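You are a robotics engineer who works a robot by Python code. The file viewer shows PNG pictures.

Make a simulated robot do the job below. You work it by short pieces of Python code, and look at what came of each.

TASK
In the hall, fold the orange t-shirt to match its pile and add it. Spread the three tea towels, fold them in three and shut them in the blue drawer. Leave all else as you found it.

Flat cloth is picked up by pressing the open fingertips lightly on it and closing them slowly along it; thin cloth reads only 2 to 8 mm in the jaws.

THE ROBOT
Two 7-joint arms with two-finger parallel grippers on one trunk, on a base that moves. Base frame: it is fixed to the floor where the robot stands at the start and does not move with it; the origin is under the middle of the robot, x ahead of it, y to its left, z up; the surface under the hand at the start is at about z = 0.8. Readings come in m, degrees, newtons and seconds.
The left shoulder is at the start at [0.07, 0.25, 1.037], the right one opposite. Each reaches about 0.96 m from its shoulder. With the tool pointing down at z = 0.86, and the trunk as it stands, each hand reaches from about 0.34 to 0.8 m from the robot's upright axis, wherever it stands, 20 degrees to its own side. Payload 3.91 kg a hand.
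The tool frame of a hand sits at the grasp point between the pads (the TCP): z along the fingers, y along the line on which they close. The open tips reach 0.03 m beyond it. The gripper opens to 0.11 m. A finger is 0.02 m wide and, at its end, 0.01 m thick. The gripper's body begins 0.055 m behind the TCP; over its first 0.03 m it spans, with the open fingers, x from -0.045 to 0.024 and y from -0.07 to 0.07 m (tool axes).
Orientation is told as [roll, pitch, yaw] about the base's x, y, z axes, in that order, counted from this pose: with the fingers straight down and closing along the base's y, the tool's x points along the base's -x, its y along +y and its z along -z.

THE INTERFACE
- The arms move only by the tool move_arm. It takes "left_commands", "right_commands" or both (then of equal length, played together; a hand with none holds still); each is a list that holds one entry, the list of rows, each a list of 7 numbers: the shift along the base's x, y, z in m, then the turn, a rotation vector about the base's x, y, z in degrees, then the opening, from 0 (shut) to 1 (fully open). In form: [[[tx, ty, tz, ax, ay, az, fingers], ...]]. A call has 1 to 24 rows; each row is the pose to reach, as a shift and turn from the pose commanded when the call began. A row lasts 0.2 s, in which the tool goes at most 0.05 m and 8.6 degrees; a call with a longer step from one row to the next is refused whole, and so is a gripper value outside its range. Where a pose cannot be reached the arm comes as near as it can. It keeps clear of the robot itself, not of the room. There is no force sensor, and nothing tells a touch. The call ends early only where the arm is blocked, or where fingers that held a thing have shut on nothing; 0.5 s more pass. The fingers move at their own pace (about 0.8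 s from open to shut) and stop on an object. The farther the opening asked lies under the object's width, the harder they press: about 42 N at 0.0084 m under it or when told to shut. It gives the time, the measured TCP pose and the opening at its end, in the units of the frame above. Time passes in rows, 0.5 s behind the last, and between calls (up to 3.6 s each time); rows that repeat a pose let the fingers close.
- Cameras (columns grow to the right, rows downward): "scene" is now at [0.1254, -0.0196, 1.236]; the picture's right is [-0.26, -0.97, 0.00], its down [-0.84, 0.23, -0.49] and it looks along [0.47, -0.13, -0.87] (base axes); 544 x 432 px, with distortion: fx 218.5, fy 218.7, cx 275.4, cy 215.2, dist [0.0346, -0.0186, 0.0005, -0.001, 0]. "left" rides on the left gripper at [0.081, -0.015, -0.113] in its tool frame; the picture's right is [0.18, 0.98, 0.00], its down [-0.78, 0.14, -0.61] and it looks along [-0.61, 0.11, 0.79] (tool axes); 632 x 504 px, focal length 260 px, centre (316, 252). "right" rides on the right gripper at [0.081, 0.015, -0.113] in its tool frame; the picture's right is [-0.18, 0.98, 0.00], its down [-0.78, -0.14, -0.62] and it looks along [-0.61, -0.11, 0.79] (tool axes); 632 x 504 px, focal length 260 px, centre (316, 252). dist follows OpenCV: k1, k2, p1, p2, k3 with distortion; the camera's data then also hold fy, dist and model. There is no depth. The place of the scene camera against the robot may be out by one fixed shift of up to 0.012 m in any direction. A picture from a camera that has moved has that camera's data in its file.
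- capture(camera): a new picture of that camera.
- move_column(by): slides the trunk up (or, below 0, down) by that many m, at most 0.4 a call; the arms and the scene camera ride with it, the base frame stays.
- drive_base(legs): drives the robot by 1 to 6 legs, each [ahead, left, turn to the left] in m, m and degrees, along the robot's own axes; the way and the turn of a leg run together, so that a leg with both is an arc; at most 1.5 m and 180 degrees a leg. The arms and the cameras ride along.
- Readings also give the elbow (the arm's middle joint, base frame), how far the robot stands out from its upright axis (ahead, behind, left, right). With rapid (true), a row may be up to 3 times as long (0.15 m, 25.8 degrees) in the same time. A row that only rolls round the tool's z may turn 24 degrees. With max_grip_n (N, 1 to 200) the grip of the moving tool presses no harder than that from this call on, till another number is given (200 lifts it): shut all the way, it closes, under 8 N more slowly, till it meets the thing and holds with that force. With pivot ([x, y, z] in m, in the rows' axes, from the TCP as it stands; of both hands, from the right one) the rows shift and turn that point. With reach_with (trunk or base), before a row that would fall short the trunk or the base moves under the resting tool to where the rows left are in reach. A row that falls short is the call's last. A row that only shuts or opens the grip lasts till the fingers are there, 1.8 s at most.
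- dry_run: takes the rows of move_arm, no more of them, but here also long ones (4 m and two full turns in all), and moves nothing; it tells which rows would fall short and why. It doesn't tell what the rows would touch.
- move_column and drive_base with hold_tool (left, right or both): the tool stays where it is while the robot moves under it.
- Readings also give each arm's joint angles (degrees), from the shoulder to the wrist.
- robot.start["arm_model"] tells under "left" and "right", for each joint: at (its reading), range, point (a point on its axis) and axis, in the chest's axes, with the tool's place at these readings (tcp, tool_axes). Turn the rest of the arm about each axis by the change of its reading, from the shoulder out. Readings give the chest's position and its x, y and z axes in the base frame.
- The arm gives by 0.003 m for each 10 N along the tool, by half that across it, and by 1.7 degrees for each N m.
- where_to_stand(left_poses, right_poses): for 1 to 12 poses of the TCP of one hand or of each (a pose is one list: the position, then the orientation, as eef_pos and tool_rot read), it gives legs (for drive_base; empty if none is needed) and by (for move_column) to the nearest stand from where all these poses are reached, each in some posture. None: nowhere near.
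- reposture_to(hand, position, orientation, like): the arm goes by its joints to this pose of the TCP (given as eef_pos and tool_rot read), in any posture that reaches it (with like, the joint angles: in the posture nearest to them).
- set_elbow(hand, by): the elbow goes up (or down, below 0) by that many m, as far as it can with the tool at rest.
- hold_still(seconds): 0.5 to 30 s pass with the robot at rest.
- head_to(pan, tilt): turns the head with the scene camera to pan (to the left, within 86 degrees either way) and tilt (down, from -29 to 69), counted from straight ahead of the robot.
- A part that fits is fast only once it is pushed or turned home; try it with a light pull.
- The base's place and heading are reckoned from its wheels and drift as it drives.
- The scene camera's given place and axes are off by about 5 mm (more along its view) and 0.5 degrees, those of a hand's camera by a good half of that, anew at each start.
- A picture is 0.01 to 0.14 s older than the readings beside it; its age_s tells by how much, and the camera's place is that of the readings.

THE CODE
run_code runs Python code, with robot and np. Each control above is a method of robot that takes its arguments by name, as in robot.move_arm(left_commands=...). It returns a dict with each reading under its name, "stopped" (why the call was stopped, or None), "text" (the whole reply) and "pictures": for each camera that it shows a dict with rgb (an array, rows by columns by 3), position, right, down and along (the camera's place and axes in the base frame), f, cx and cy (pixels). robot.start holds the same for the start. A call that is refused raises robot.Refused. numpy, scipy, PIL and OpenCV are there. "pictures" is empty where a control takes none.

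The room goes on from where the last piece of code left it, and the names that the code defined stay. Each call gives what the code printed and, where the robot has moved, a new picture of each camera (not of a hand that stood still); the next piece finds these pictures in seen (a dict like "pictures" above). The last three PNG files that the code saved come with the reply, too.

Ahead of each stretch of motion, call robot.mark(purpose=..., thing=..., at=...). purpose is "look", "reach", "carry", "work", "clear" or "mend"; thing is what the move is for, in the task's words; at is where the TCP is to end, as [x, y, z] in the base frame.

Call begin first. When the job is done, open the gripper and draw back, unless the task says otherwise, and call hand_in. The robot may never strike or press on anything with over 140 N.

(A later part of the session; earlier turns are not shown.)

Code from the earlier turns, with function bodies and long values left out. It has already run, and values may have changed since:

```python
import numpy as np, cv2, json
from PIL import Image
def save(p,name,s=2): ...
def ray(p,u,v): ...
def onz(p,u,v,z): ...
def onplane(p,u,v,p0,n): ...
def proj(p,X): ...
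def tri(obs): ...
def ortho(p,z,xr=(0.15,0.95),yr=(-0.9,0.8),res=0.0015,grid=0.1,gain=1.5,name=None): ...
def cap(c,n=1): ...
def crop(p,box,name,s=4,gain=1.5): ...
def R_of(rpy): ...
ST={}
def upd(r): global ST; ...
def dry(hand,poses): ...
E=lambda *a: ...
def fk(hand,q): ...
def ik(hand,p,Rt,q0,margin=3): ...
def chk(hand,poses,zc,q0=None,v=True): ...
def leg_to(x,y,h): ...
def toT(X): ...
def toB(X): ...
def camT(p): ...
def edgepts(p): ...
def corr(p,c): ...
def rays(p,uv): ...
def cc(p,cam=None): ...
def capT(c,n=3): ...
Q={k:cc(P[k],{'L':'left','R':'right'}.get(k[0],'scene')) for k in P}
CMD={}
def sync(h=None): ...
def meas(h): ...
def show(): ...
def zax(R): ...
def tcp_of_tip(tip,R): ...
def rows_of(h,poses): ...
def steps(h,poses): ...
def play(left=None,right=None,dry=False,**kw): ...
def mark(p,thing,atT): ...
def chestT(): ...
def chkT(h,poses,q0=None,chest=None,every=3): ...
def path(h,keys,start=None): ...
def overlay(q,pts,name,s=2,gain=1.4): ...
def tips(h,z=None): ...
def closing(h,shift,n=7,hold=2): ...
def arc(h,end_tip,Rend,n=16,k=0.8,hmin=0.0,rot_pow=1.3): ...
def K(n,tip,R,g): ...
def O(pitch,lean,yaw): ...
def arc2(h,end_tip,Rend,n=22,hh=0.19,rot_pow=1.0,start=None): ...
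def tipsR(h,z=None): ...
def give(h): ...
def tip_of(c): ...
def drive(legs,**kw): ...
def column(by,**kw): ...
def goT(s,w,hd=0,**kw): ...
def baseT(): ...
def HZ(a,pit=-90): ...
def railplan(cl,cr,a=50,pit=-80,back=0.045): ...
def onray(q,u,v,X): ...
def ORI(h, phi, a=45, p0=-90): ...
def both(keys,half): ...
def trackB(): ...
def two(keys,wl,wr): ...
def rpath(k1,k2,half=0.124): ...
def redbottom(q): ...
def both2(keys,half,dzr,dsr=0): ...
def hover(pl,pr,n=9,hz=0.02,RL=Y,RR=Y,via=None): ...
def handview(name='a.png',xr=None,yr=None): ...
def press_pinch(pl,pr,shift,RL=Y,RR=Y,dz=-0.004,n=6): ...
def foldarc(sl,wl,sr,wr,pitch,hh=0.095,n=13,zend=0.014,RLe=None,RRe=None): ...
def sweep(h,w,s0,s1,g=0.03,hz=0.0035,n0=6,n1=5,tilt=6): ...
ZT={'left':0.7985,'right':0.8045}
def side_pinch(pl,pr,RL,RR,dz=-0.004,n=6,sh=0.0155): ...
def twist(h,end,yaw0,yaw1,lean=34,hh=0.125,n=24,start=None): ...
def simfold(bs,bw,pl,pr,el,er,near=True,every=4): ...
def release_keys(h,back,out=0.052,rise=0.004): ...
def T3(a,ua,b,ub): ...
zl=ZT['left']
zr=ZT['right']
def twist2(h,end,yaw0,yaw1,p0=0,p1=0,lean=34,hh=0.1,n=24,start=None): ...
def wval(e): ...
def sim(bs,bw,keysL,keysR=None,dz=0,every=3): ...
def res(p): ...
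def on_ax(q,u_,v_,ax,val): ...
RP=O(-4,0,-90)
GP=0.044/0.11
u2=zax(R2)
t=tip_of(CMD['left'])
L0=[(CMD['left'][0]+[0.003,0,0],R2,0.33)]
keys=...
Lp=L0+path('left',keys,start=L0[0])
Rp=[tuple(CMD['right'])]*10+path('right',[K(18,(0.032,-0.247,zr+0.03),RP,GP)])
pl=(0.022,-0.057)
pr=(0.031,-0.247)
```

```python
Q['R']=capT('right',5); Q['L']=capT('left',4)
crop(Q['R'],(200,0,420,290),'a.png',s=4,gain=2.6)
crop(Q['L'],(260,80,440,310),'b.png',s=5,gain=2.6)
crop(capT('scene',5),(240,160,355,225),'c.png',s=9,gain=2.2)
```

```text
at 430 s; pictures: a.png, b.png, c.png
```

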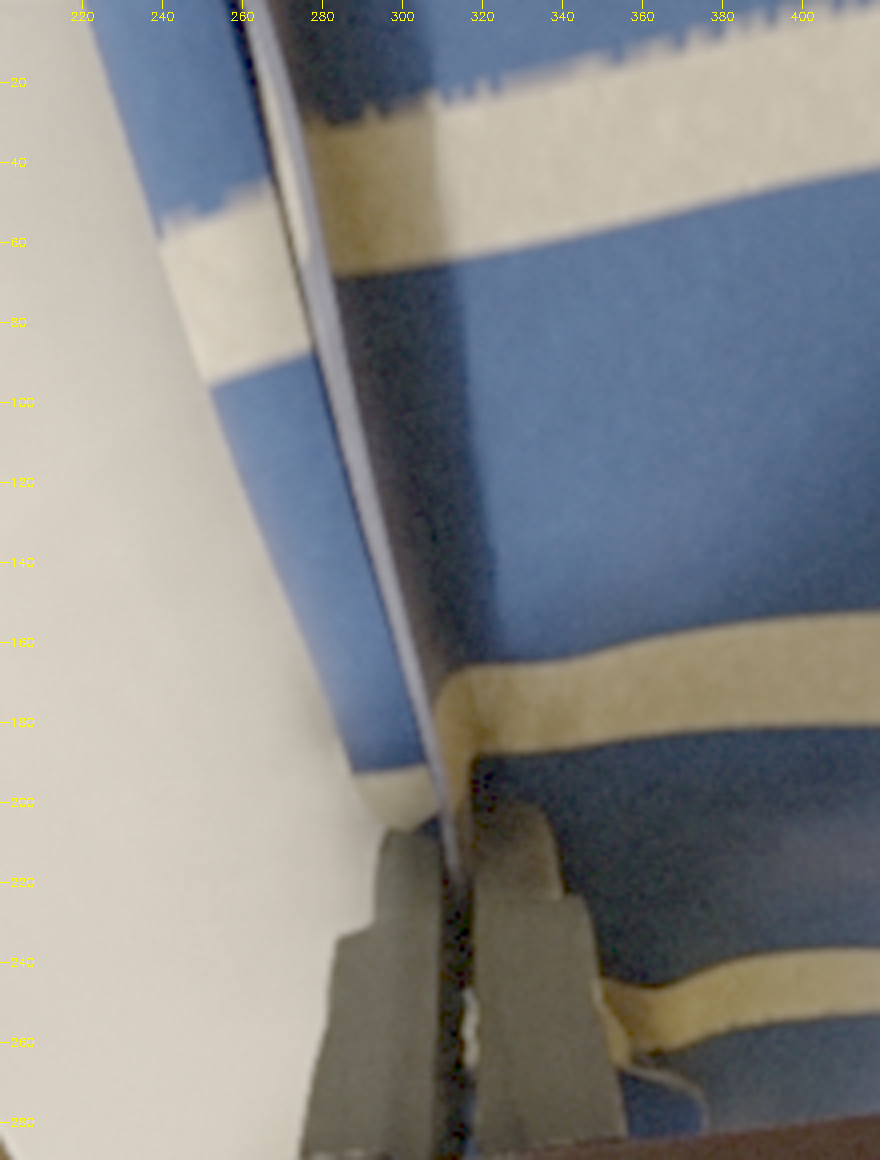

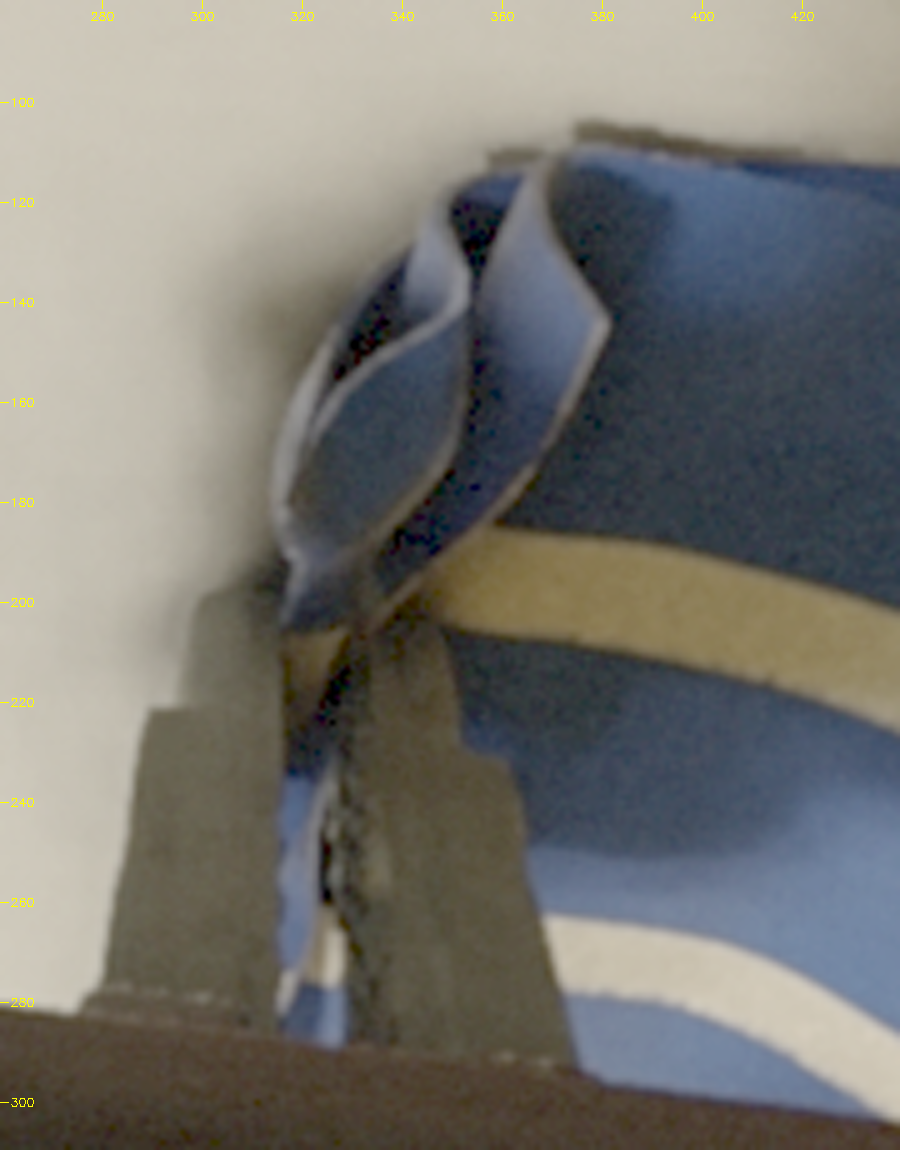

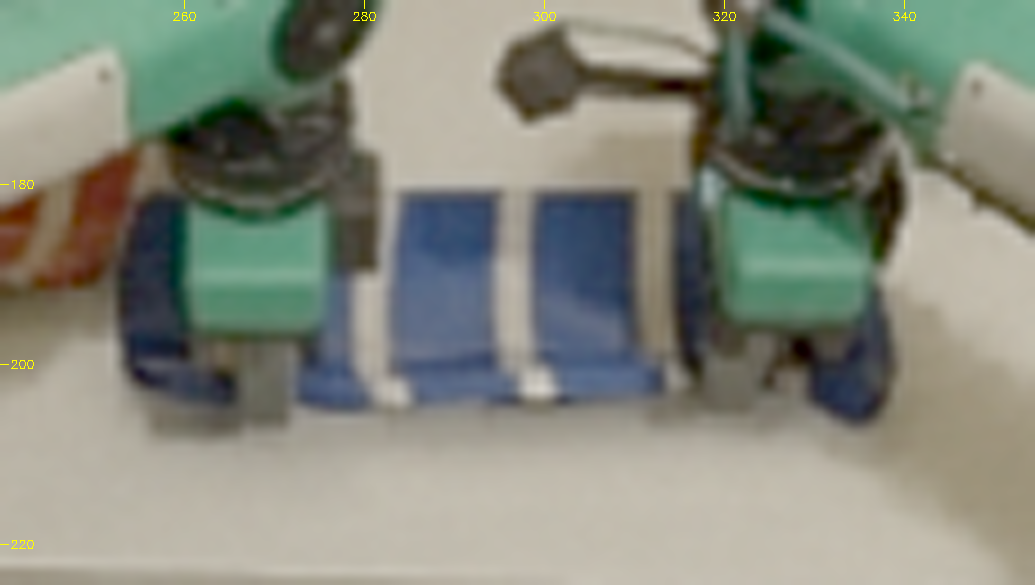

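```python
tl=tip_of(CMD['left']); tr=tip_of(CMD['right'])
Lp=path('left',[K(4,(tl[0]+0.008,tl[1],zl+0.042),RP,0)]); Rp=path('right',[K(4,(tr[0]+0.008,tr[1],zr+0.042),RP,0)])
mark('carry','blue tea towel',[-0.2,0.43,0.69])
play(Lp,Rp); show()
Q['R']=capT('right',4); Q['L']=capT('left',2)
crop(Q['R'],(200,0,460,290),'a.png',s=4,gain=2.6)
crop(capT('scene',5),(240,160,355,225),'c.png',s=9,gain=2.2)
```

```text
left T pos [ 0.0476 -0.0574  0.8707] rpy [  3.8  -0.3 -89.9] open 0.0034 | cmd-meas mm [-1.7  0.4 -0.3] q [71.0, 10.6, -74.5, 66.8, 65.2, -90.3, -37.3]
right T pos [ 0.0579 -0.2477  0.8762] rpy [  3.8   0.4 -89.9] open 0.0031 | cmd-meas mm [-3.   0.7  0.2] q [65.8, 25.7, -64.7, 74.5, -117.3, 93.7, -47.5]
clock 431.5 stopped None
at 432 s; pictures: scene, right, left, a.png, c.png
```

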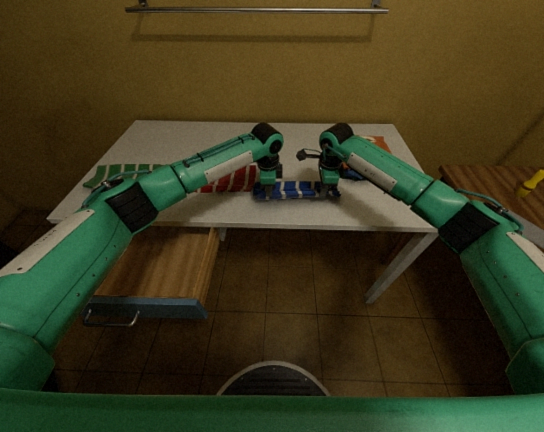

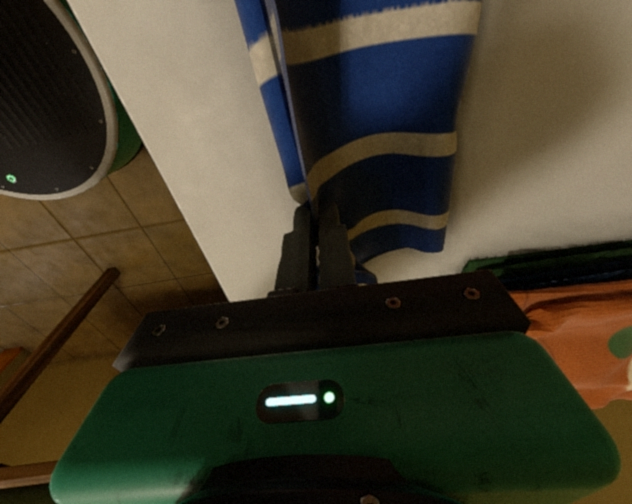

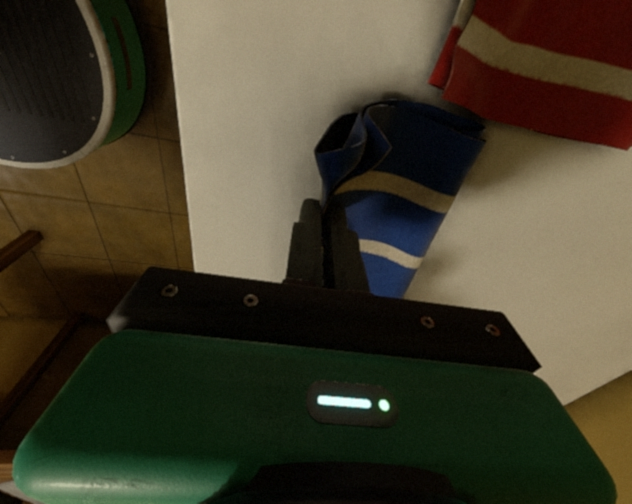

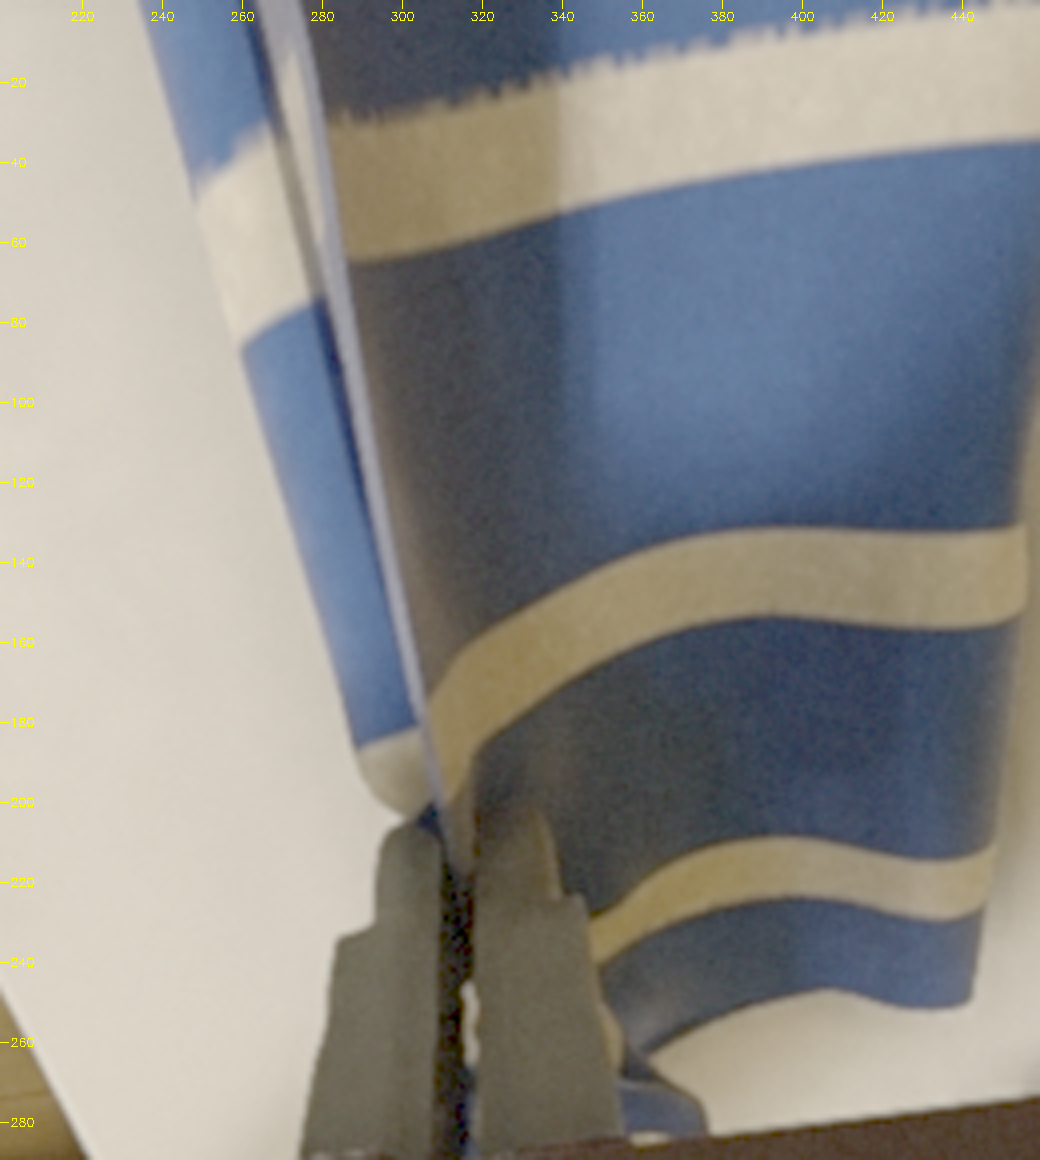

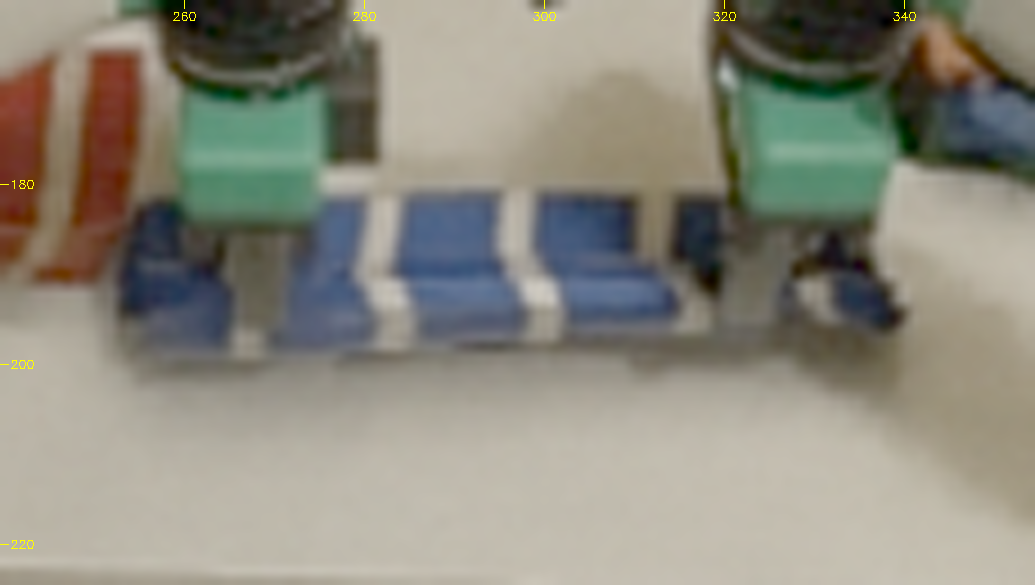

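```python
R9=O(0,0,-90)
Lp=path('left',[K(5,(0.06,-0.057,zl+0.125),RP,0),K(8,(-0.10,0.02,zl+0.165),R9,0)])
Rp=path('right',[K(5,(0.07,-0.247,zr+0.125),RP,0),K(8,(-0.093,-0.169,zr+0.165),R9,0)])
r=play(Lp,Rp,dry=True)
if 'every row is in reach' in r['text']:
    play(Lp,Rp); show()
    ZF=0.648
    def laykeys(h,w,zf,s0=-0.105,s1=-0.205):
        dz=ZT[h]-0.801; ds=0.007 if h=='right' else 0
        return [K(8,(s0-0.01+ds,w,0.93+dz),R9,0),K(5,(s0+ds,w,zf+0.125+dz),R9,0),K(3,(s0-0.03+ds,w,zf+0.095+dz),R9,0),K(3,(s1+0.025+ds,w,zf+0.045+dz),R9,0),K(3,(s1+ds,w,zf+0.012+dz),R9,0)]
    sim(-0.60,0.13,laykeys('left',0.44,ZF),laykeys('right',0.25,ZF))
    crop(capT('scene',3),(180,120,380,300),'c.png',s=5,gain=2.2)
```

```text
left 13 rows, max step [0.031 0.5  ]
right 13 rows, max step [0.032 0.5  ]
every row is in reach
left T pos [-0.0987  0.0203  0.9944] rpy [  0.2  -0.5 -89.8] open 0.0034 | cmd-meas mm [-1.3 -0.3 -0.9] q [79.2, 30.7, -74.7, 104.5, 83.0, -101.1, -18.3]
right T pos [-0.0899 -0.1689  0.999 ] rpy [ -0.3   0.2 -89.7] open 0.0031 | cmd-meas mm [-3.1 -0.1  0.5] q [82.5, 29.9, -78.0, 102.3, -94.6, 99.1, -18.6]
clock 434.6 stopped None
left 0 [-0.05  0.25  0.99] err 0.0 0.0 [  79.   33.  -75.  106.   83. -101.  -19.] elb [-0.19  0.58  1.11]
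left 3 [-0.08  0.35  0.98] err 0.0 0.0 [  76.   48.  -73.  115.   84. -100.  -25.] elb [-0.26  0.67  1.11]
left 6 [-0.11  0.43  0.97] err 0.0 0.0 [ 73.  62. -73. 119.  84. -96. -34.] elb [-0.34  0.73  1.12]
left 9 [-0.11  0.44  0.9 ] err 0.0 0.0 [ 67.  62. -76. 118.  78. -89. -36.] elb [-0.35  0.73  1.1 ]
left 12 [-0.1   0.44  0.8 ] err 0.0 0.0 [ 59.  59. -81. 111.  69. -80. -38.] elb [-0.34  0.72  1.06]
left 15 [-0.14  0.44  0.77] err 0.0 0.0 [ 56.  61. -83. 114.  65. -76. -35.] elb [-0.36  0.72  1.06]
left 18 [-0.18  0.44  0.72] err 0.0 0.0 [ 50.  62. -86. 116.  58. -71. -32.] elb [-0.38  0.73  1.04]
left 21 [-0.2   0.44  0.69] err 0.0 0.0 [ 46.  62. -88. 115.  54. -67. -30.] elb [-0.38  0.72  1.03]
right 0 [-0.05  0.06  1.  ] err 0.0 0.0 [ 82.  28. -79. 102. -95.  99. -16.] elb [-0.17 -0.29  1.13]
right 3 [-0.08  0.16  0.99] err 0.0 0.0 [ 82.  15. -80.  99. -96.  99.  -7.] elb [-0.14 -0.21  1.12]
right 6 [-0.11  0.24  0.97] err 0.0 0.0 [ 81.   4. -82.  93. -99.  97.  -1.] elb [-0.13 -0.12  1.12]
right 9 [-0.1   0.25  0.91] err 0.0 0.0 [  77.    3.  -87.   91. -103.   93.   -2.] elb [-0.14 -0.12  1.09]
right 12 [-0.1   0.25  0.81] err 0.0 0.0 [  70.    2.  -93.   85. -110.   85.   -6.] elb [-0.15 -0.11  1.04]
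right 15 [-0.13  0.25  0.78] err 0.0 0.0 [  67.    3.  -95.   87. -113.   83.   -2.] elb [-0.16 -0.12  1.02]
right 18 [-0.17  0.25  0.73] err 0.0 0.0 [  62.    2.  -99.   90. -118.   81.    2.] elb [-0.18 -0.11  0.99]
right 21 [-0.2   0.25  0.69] err 0.0 0.0 [  59.    2. -102.   89. -121.   79.    4.] elb [-0.19 -0.11  0.97]
at 436 s; pictures: scene, right, left, c.png
```

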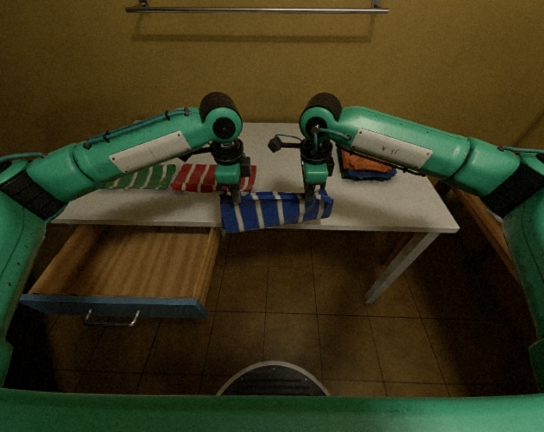

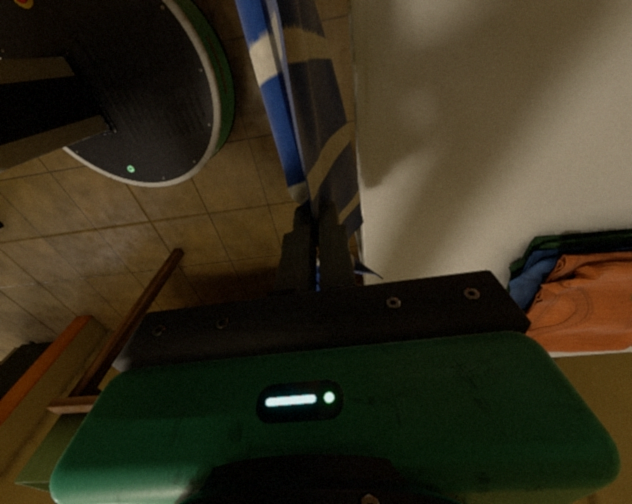

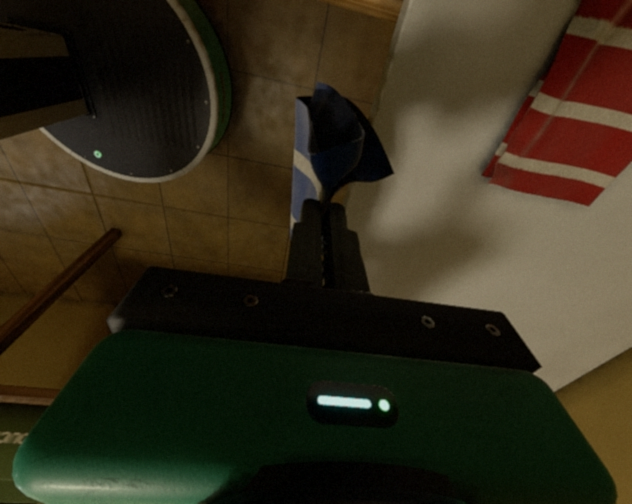

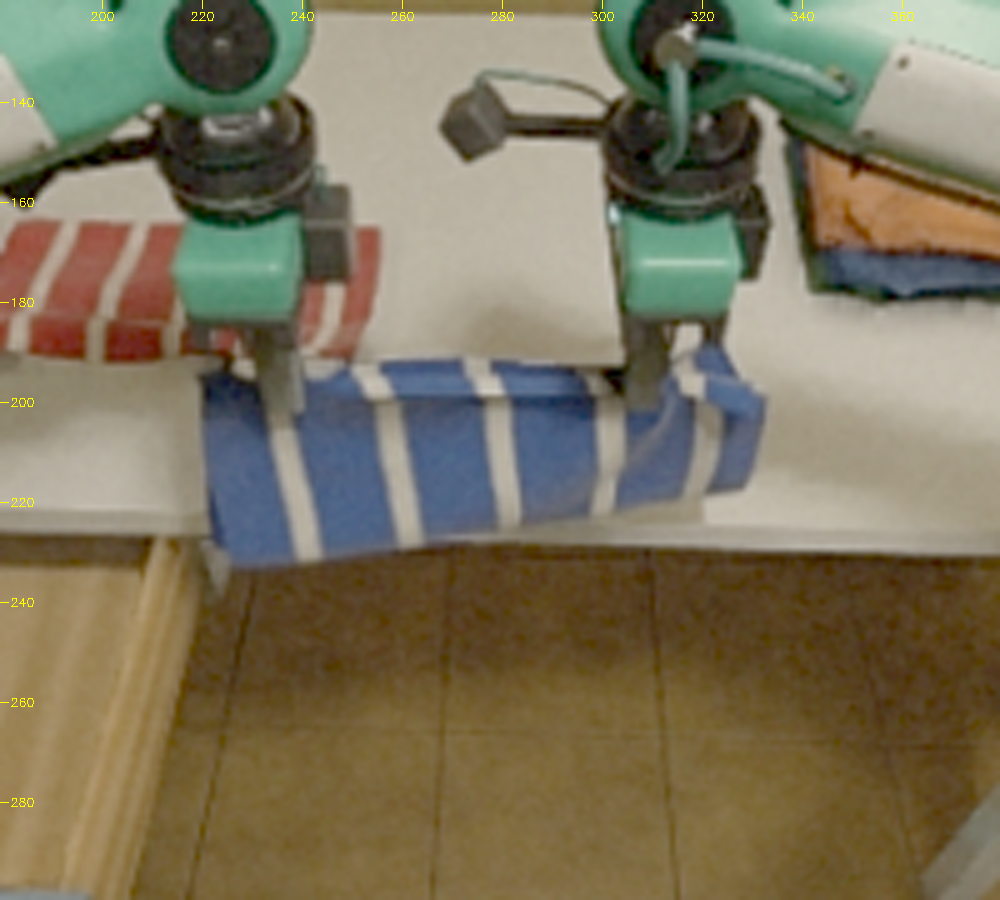

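```python
def seq(h):
    o=0.095 if h=='left' else -0.095
    return laykeys(h,0.385+o,ZF,s0=-0.125)+[K(6,(-0.2,0.385+o,0.85),R9,0),K(10,(0.12,0.175+o,0.81),RP,0),K(8,(-0.12,0.385+o,0.95),R9,0),K(8,(-0.205,0.385+o,0.68),R9,0),K(6,(-0.2,0.385+o,0.85),R9,0),K(10,(0.125,0.51+o,0.81),RP,0),K(8,(-0.12,0.385+o,0.95),R9,0),K(8,(-0.205,0.385+o,0.70),R9,0)]
sim(-0.575,0.27,seq('left'),seq('right'),every=5)
```

```text
left 0 [-0.03  0.38  0.99] err 0.0 0.0 [  79.   32.  -75.  106.   83. -101.  -18.] elb [-0.16  0.72  1.11]
left 5 [-0.12  0.46  0.97] err 0.0 0.0 [ 74.  49. -74. 125.  84. -99. -16.] elb [-0.24  0.81  1.1 ]
left 10 [-0.13  0.48  0.86] err 0.0 0.0 [ 64.  51. -81. 124.  70. -90. -19.] elb [-0.27  0.82  1.06]
left 15 [-0.16  0.48  0.77] err 0.0 0.0 [ 56.  51. -86. 121.  59. -82. -19.] elb [-0.29  0.82  1.02]
left 20 [-0.2   0.48  0.69] err 0.0 0.0 [ 47.  50. -91. 119.  49. -75. -16.] elb [-0.31  0.82  0.99]
left 25 [-0.2   0.48  0.83] err 0.0 0.0 [ 58.  55. -84. 133.  62. -88. -12.] elb [-0.3   0.84  1.05]
left 30 [-0.13  0.43  0.87] err 0.0 0.0 [ 65.  45. -81. 123.  69. -92. -14.] elb [-0.24  0.79  1.05]
left 35 [0.09 0.29 0.84] err 0.0 0.0 [ 71.  14. -81.  73.  68. -87. -31.] elb [-0.14  0.6   1.05]
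left 40 [0.05 0.34 0.88] err 0.0 0.0 [ 72.  22. -79.  86.  71. -91. -28.] elb [-0.15  0.65  1.06]
left 45 [-0.12  0.48  0.98] err 0.0 0.0 [  74.   51.  -72.  125.   85. -100.  -18.] elb [-0.25  0.82  1.11]
left 50 [-0.19  0.48  0.8 ] err 0.0 0.0 [ 55.  53. -85. 128.  59. -85. -15.] elb [-0.3   0.83  1.03]
left 55 [-0.2   0.48  0.75] err 0.0 0.0 [ 51.  53. -88. 126.  53. -81. -14.] elb [-0.31  0.83  1.01]
left 60 [-0.19  0.48  0.88] err 0.0 0.0 [ 62.  55. -80. 134.  70. -92. -13.] elb [-0.29  0.84  1.06]
left 65 [0.01 0.56 0.85] err 0.0 0.0 [ 66.  51. -78. 100.  73. -85. -43.] elb [-0.26  0.82  1.07]
left 70 [0.11 0.6  0.85] err 0.0 0.0 [ 69.  43. -77.  76.  74. -82. -58.] elb [-0.22  0.78  1.07]
left 75 [-0.06  0.5   0.96] err 0.0 0.0 [ 74.  51. -74. 116.  81. -97. -27.] elb [-0.25  0.82  1.1 ]
left 80 [-0.16  0.48  0.91] err 0.0 0.0 [ 67.  54. -78. 131.  75. -94. -15.] elb [-0.28  0.83  1.08]
left 85 [-0.2   0.48  0.73] err 0.0 0.0 [ 50.  52. -90. 124.  51. -78. -14.] elb [-0.31  0.83  1.01]
right 0 [-0.03  0.19  1.  ] err 0.0 0.0 [ 82.  29. -78. 103. -95.  99. -16.] elb [-0.15 -0.16  1.13]
right 5 [-0.11  0.28  0.98] err 0.0 0.0 [ 80.  19. -81. 111. -97.  99.   1.] elb [-0.13 -0.09  1.11]
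right 10 [-0.12  0.29  0.87] err 0.0 0.0 [  72.   18.  -89.  109. -108.   91.    1.] elb [-0.14 -0.08  1.06]
right 15 [-0.15  0.29  0.78] err 0.0 0.0 [  65.   17.  -95.  106. -117.   85.    2.] elb [-0.15 -0.08  1.01]
right 20 [-0.19  0.29  0.7 ] err 0.0 0.0 [  58.   17. -101.  105. -126.   80.    5.] elb [-0.18 -0.07  0.96]
right 25 [-0.2   0.29  0.83] err 0.0 0.0 [  67.   17.  -93.  117. -114.   91.   11.] elb [-0.15 -0.08  1.02]
right 30 [-0.13  0.24  0.87] err 0.0 0.0 [  71.   25.  -88.  115. -109.   92.    0.] elb [-0.15 -0.13  1.06]
right 35 [0.08 0.1  0.84] err 0.0 0.0 [  74.   32.  -86.   83. -106.   82.  -38.] elb [-0.17 -0.17  1.08]
right 40 [0.05 0.15 0.88] err 0.0 0.0 [  76.   30.  -85.   90. -104.   86.  -30.] elb [-0.16 -0.16  1.09]
right 45 [-0.12  0.29  0.98] err 0.0 0.0 [ 81.  17. -82. 111. -96.  98.   3.] elb [-0.12 -0.08  1.12]
right 50 [-0.19  0.29  0.8 ] err 0.0 0.0 [  66.   17.  -97.  113. -117.   87.    9.] elb [-0.15 -0.08  1.02]
right 55 [-0.2   0.29  0.75] err 0.0 0.0 [  63.   17. -100.  112. -121.   84.    9.] elb [-0.16 -0.07  0.99]
right 60 [-0.19  0.29  0.88] err 0.0 0.0 [  72.   17.  -91.  118. -108.   93.   12.] elb [-0.13 -0.07  1.06]
right 65 [0.01 0.37 0.85] err 0.0 0.0 [  75.    3.  -89.   76. -107.   86.  -16.] elb [-0.12  0.02  1.07]
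right 70 [0.11 0.41 0.85] err 0.0 0.0 [  76.  -12.  -88.   41. -106.   81.  -36.] elb [-0.13  0.12  1.08]
right 75 [-0.06  0.31  0.96] err 0.0 0.0 [ 81.  14. -83. 100. -99.  96.  -5.] elb [-0.12 -0.06  1.11]
right 80 [-0.16  0.29  0.91] err 0.0 0.0 [  75.   17.  -88.  116. -104.   94.    8.] elb [-0.13 -0.08  1.08]
right 85 [-0.2   0.29  0.73] err 0.0 0.0 [  61.   17. -102.  110. -123.   82.    9.] elb [-0.17 -0.07  0.98]
at 436 s; pictures: none, as the robot has not moved
```

```python
goT(-0.575,0.27,0); print(baseT()); show()
WC=0.39
Lp=path('left',[K(7,(-0.135,WC+0.095,zl+0.10),R9,0)]); Rp=path('right',[K(7,(-0.128,WC-0.094,zr+0.10),R9,0)])
Lp=path('left',[K(5,(-0.125,WC+0.085,zl+0.155),R9,0),K(4,(-0.138,WC+0.095,zl+0.06),R9,0)]); Rp=path('right',[K(5,(-0.118,WC-0.104,zr+0.155),R9,0),K(4,(-0.131,WC-0.094,zr+0.06),R9,0)])
r=play(Lp,Rp,dry=True)
if 'every row is in reach' in r['text']:
    play(Lp,Rp); show(); e=toT(ST['left_elbow']); print(e,wval(e))
    Q['L']=capT('left',4); Q['R']=capT('right',4); Q['S']=capT('scene',4)
    crop(Q['S'],(200,150,480,380),'c.png',s=4,gain=2.2)
    ims=[ortho(Q[k],0.648,xr=(-0.32,0.05),yr=(0.1,0.7),res=0.001,grid=0.05,gain=2.0) for k in('L','R')]
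    Image.fromarray(np.hstack(ims)).save('a.png')
```

```text
(array([-0.574,  0.28 ]), -0.4)
left T pos [-0.0185  0.3735  0.994 ] rpy [ -0.4  -0.4 -90.5] open 0.0034 | cmd-meas mm [-1.3 -0.3 -0.9] q [79.2, 30.6, -74.7, 104.0, 83.5, -101.3, -18.5]
right T pos [-0.0123  0.1838  0.9986] rpy [ -0.3   0.3 -90.4] open 0.0031 | cmd-meas mm [-3.1 -0.1  0.5] q [82.5, 29.9, -78.0, 102.3, -94.6, 99.1, -18.6]
clock 439.1 stopped None
left 9 rows, max step [0.039 0.186]
right 9 rows, max step [0.038 0.141]
every row is in reach
left T pos [-0.1367  0.4849  0.8896] rpy [  0.   -0.6 -90. ] open 0.0034 | cmd-meas mm [-1.3  0.1 -1.1] q [65.6, 53.0, -78.5, 127.4, 73.5, -91.6, -17.0]
right T pos [-0.1283  0.2963  0.8941] rpy [ -0.2   0.3 -89.6] open 0.0031 | cmd-meas mm [-2.7 -0.3  0.4] q [73.8, 17.5, -87.2, 111.1, -105.2, 93.2, 1.9]
clock 441.9 stopped None
[-0.2674  0.8337  1.073 ] 0.1590385074184121
at 442 s; pictures: scene, right, left, c.png, a.png
```

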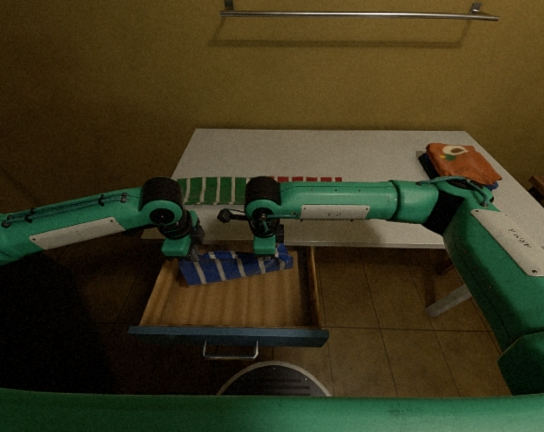

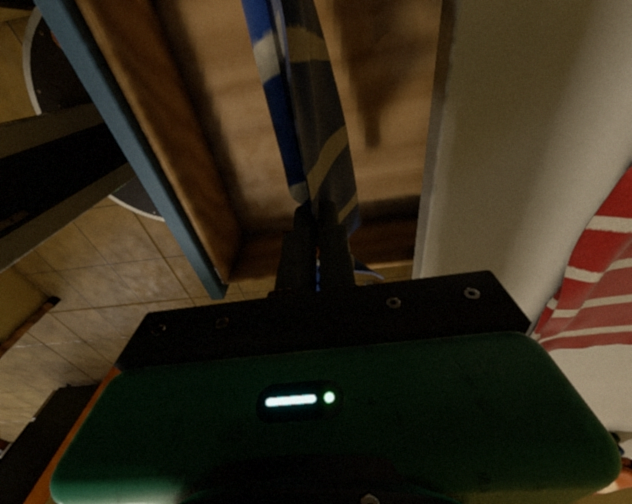

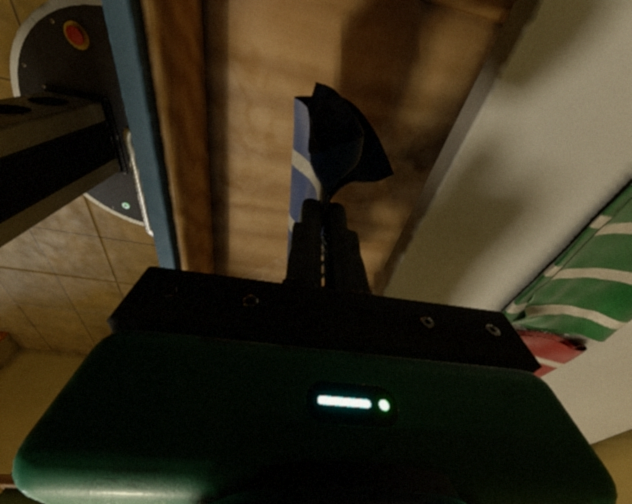

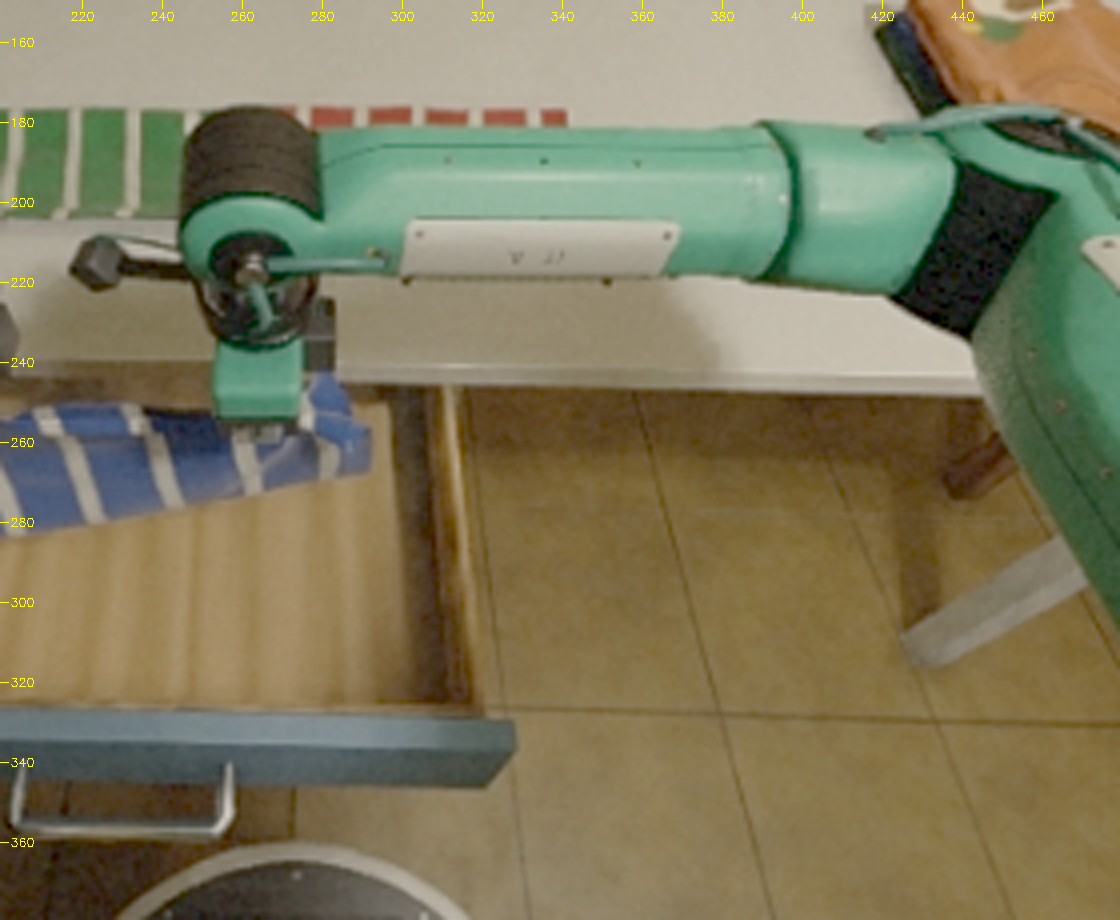

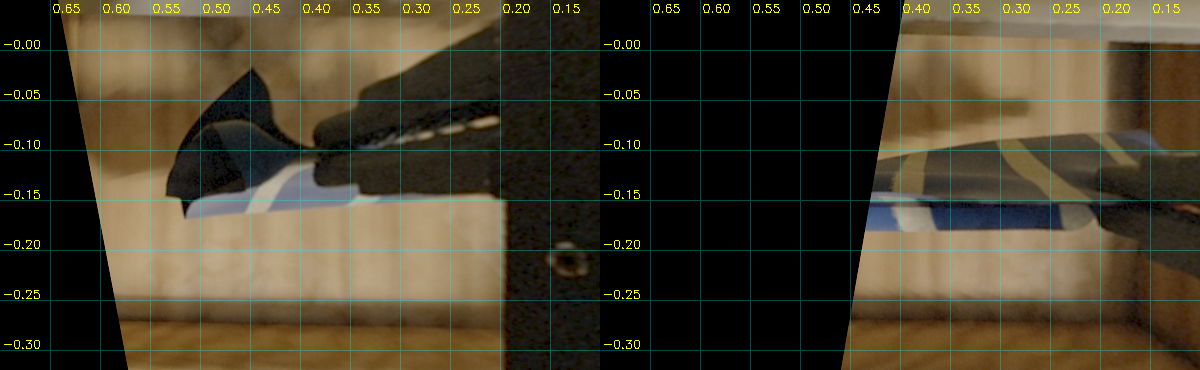

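```python
from scipy.ndimage import gaussian_filter1d
def prof(q,z):
    im=ortho(q,z,xr=(-0.24,-0.19),yr=(0.24,0.42),res=0.0005,grid=0,gain=1.0).astype(float).mean(2).mean(0)
    return gaussian_filter1d(im,2)/gaussian_filter1d(im,25)-1
for z in np.arange(0.62,0.69,0.004):
    a,b,c_=prof(Q['L'],z),prof(Q['R'],z),prof(Q['S'],z)
    print(round(z,3),np.corrcoef(a,b)[0,1].round(2),np.corrcoef(a,c_)[0,1].round(2),np.corrcoef(b,c_)[0,1].round(2))
crop(Q['R'],(0,0,330,320),'a.png',s=3,gain=2.4)
```

```text
0.62 -0.13 -0.31 0.81
0.624 -0.17 -0.35 0.84
0.628 -0.22 -0.38 0.87
0.632 -0.28 -0.39 0.89
0.636 -0.31 -0.35 0.9
0.64 -0.3 -0.24 0.9
0.644 -0.21 -0.03 0.88
0.648 -0.05 0.25 0.85
0.652 0.17 0.57 0.8
0.656 0.43 0.83 0.74
0.66 0.71 0.93 0.67
0.664 0.89 0.78 0.59
0.668 0.91 0.44 0.51
0.672 0.8 0.05 0.42
0.676 0.55 -0.25 0.33
0.68 0.27 -0.38 0.24
0.684 0.06 -0.38 0.15
0.688 -0.02 -0.33 0.05
at 442 s; pictures: a.png
```

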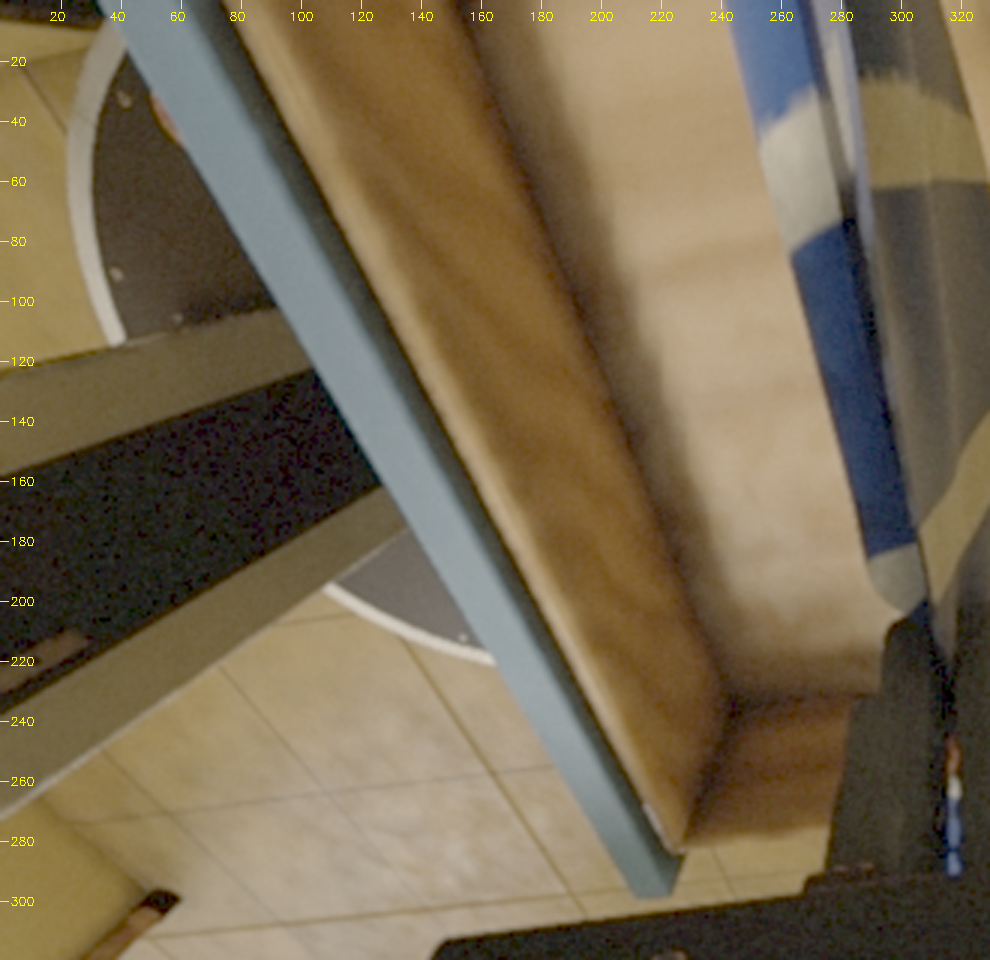

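```python
ZF=0.662
def lay(h,w,zf,L=0.12,s0=-0.092,s1=-0.205,end=0.012):
    dz=ZT[h]-0.801; ds=0.006 if h=='right' else 0
    return [K(3,(s0-0.015+ds,w,zf+L+0.03+dz),R9,0),K(2,(s0+ds,w,zf+L+dz),R9,0),K(4,(s0-0.04+ds,w,zf+L-0.033+dz),R9,0),K(4,(s1+0.025+ds,w,zf+0.042+dz),R9,0),K(3,(s1+ds,w,zf+end+dz),R9,0)]
Lp=path('left',lay('left',WC+0.095,ZF)); Rp=path('right',lay('right',WC-0.094,ZF))
r=play(Lp,Rp,dry=True)
if 'every row is in reach' in r['text']:
    mark('carry','blue tea towel',Lp[-1][0])
    play(Lp,Rp); show(); e=toT(ST['left_elbow']); print(e,wval(e))
    Q['L']=capT('left',3); Q['R']=capT('right',3); Q['S']=capT('scene',4)
    crop(Q['S'],(130,220,340,370),'c.png',s=5,gain=2.4)
    crop(Q['L'],(150,0,632,300),'a.png',s=2.5,gain=2.6); crop(Q['R'],(150,0,632,300),'b.png',s=2.5,gain=2.6)
```

```text
left 16 rows, max step [0.022 0.   ]
right 16 rows, max step [0.022 0.   ]
every row is in reach
left T pos [-0.2044  0.4849  0.7028] rpy [  0.   -0.6 -90.1] open 0.0034 | cmd-meas mm [-0.6  0.1 -1.3] q [46.9, 51.6, -90.3, 121.7, 48.4, -75.8, -14.3]
right T pos [-0.1963  0.2964  0.7074] rpy [ -0.2   0.2 -89.7] open 0.0031 | cmd-meas mm [-2.7 -0.4  0.1] q [58.0, 16.5, -100.8, 106.6, -125.6, 81.1, 5.2]
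clock 445.7 stopped None
[-0.3088  0.8281  0.9941] 0.13462209041887266
at 446 s; pictures: scene, right, left, c.png, a.png, b.png
```

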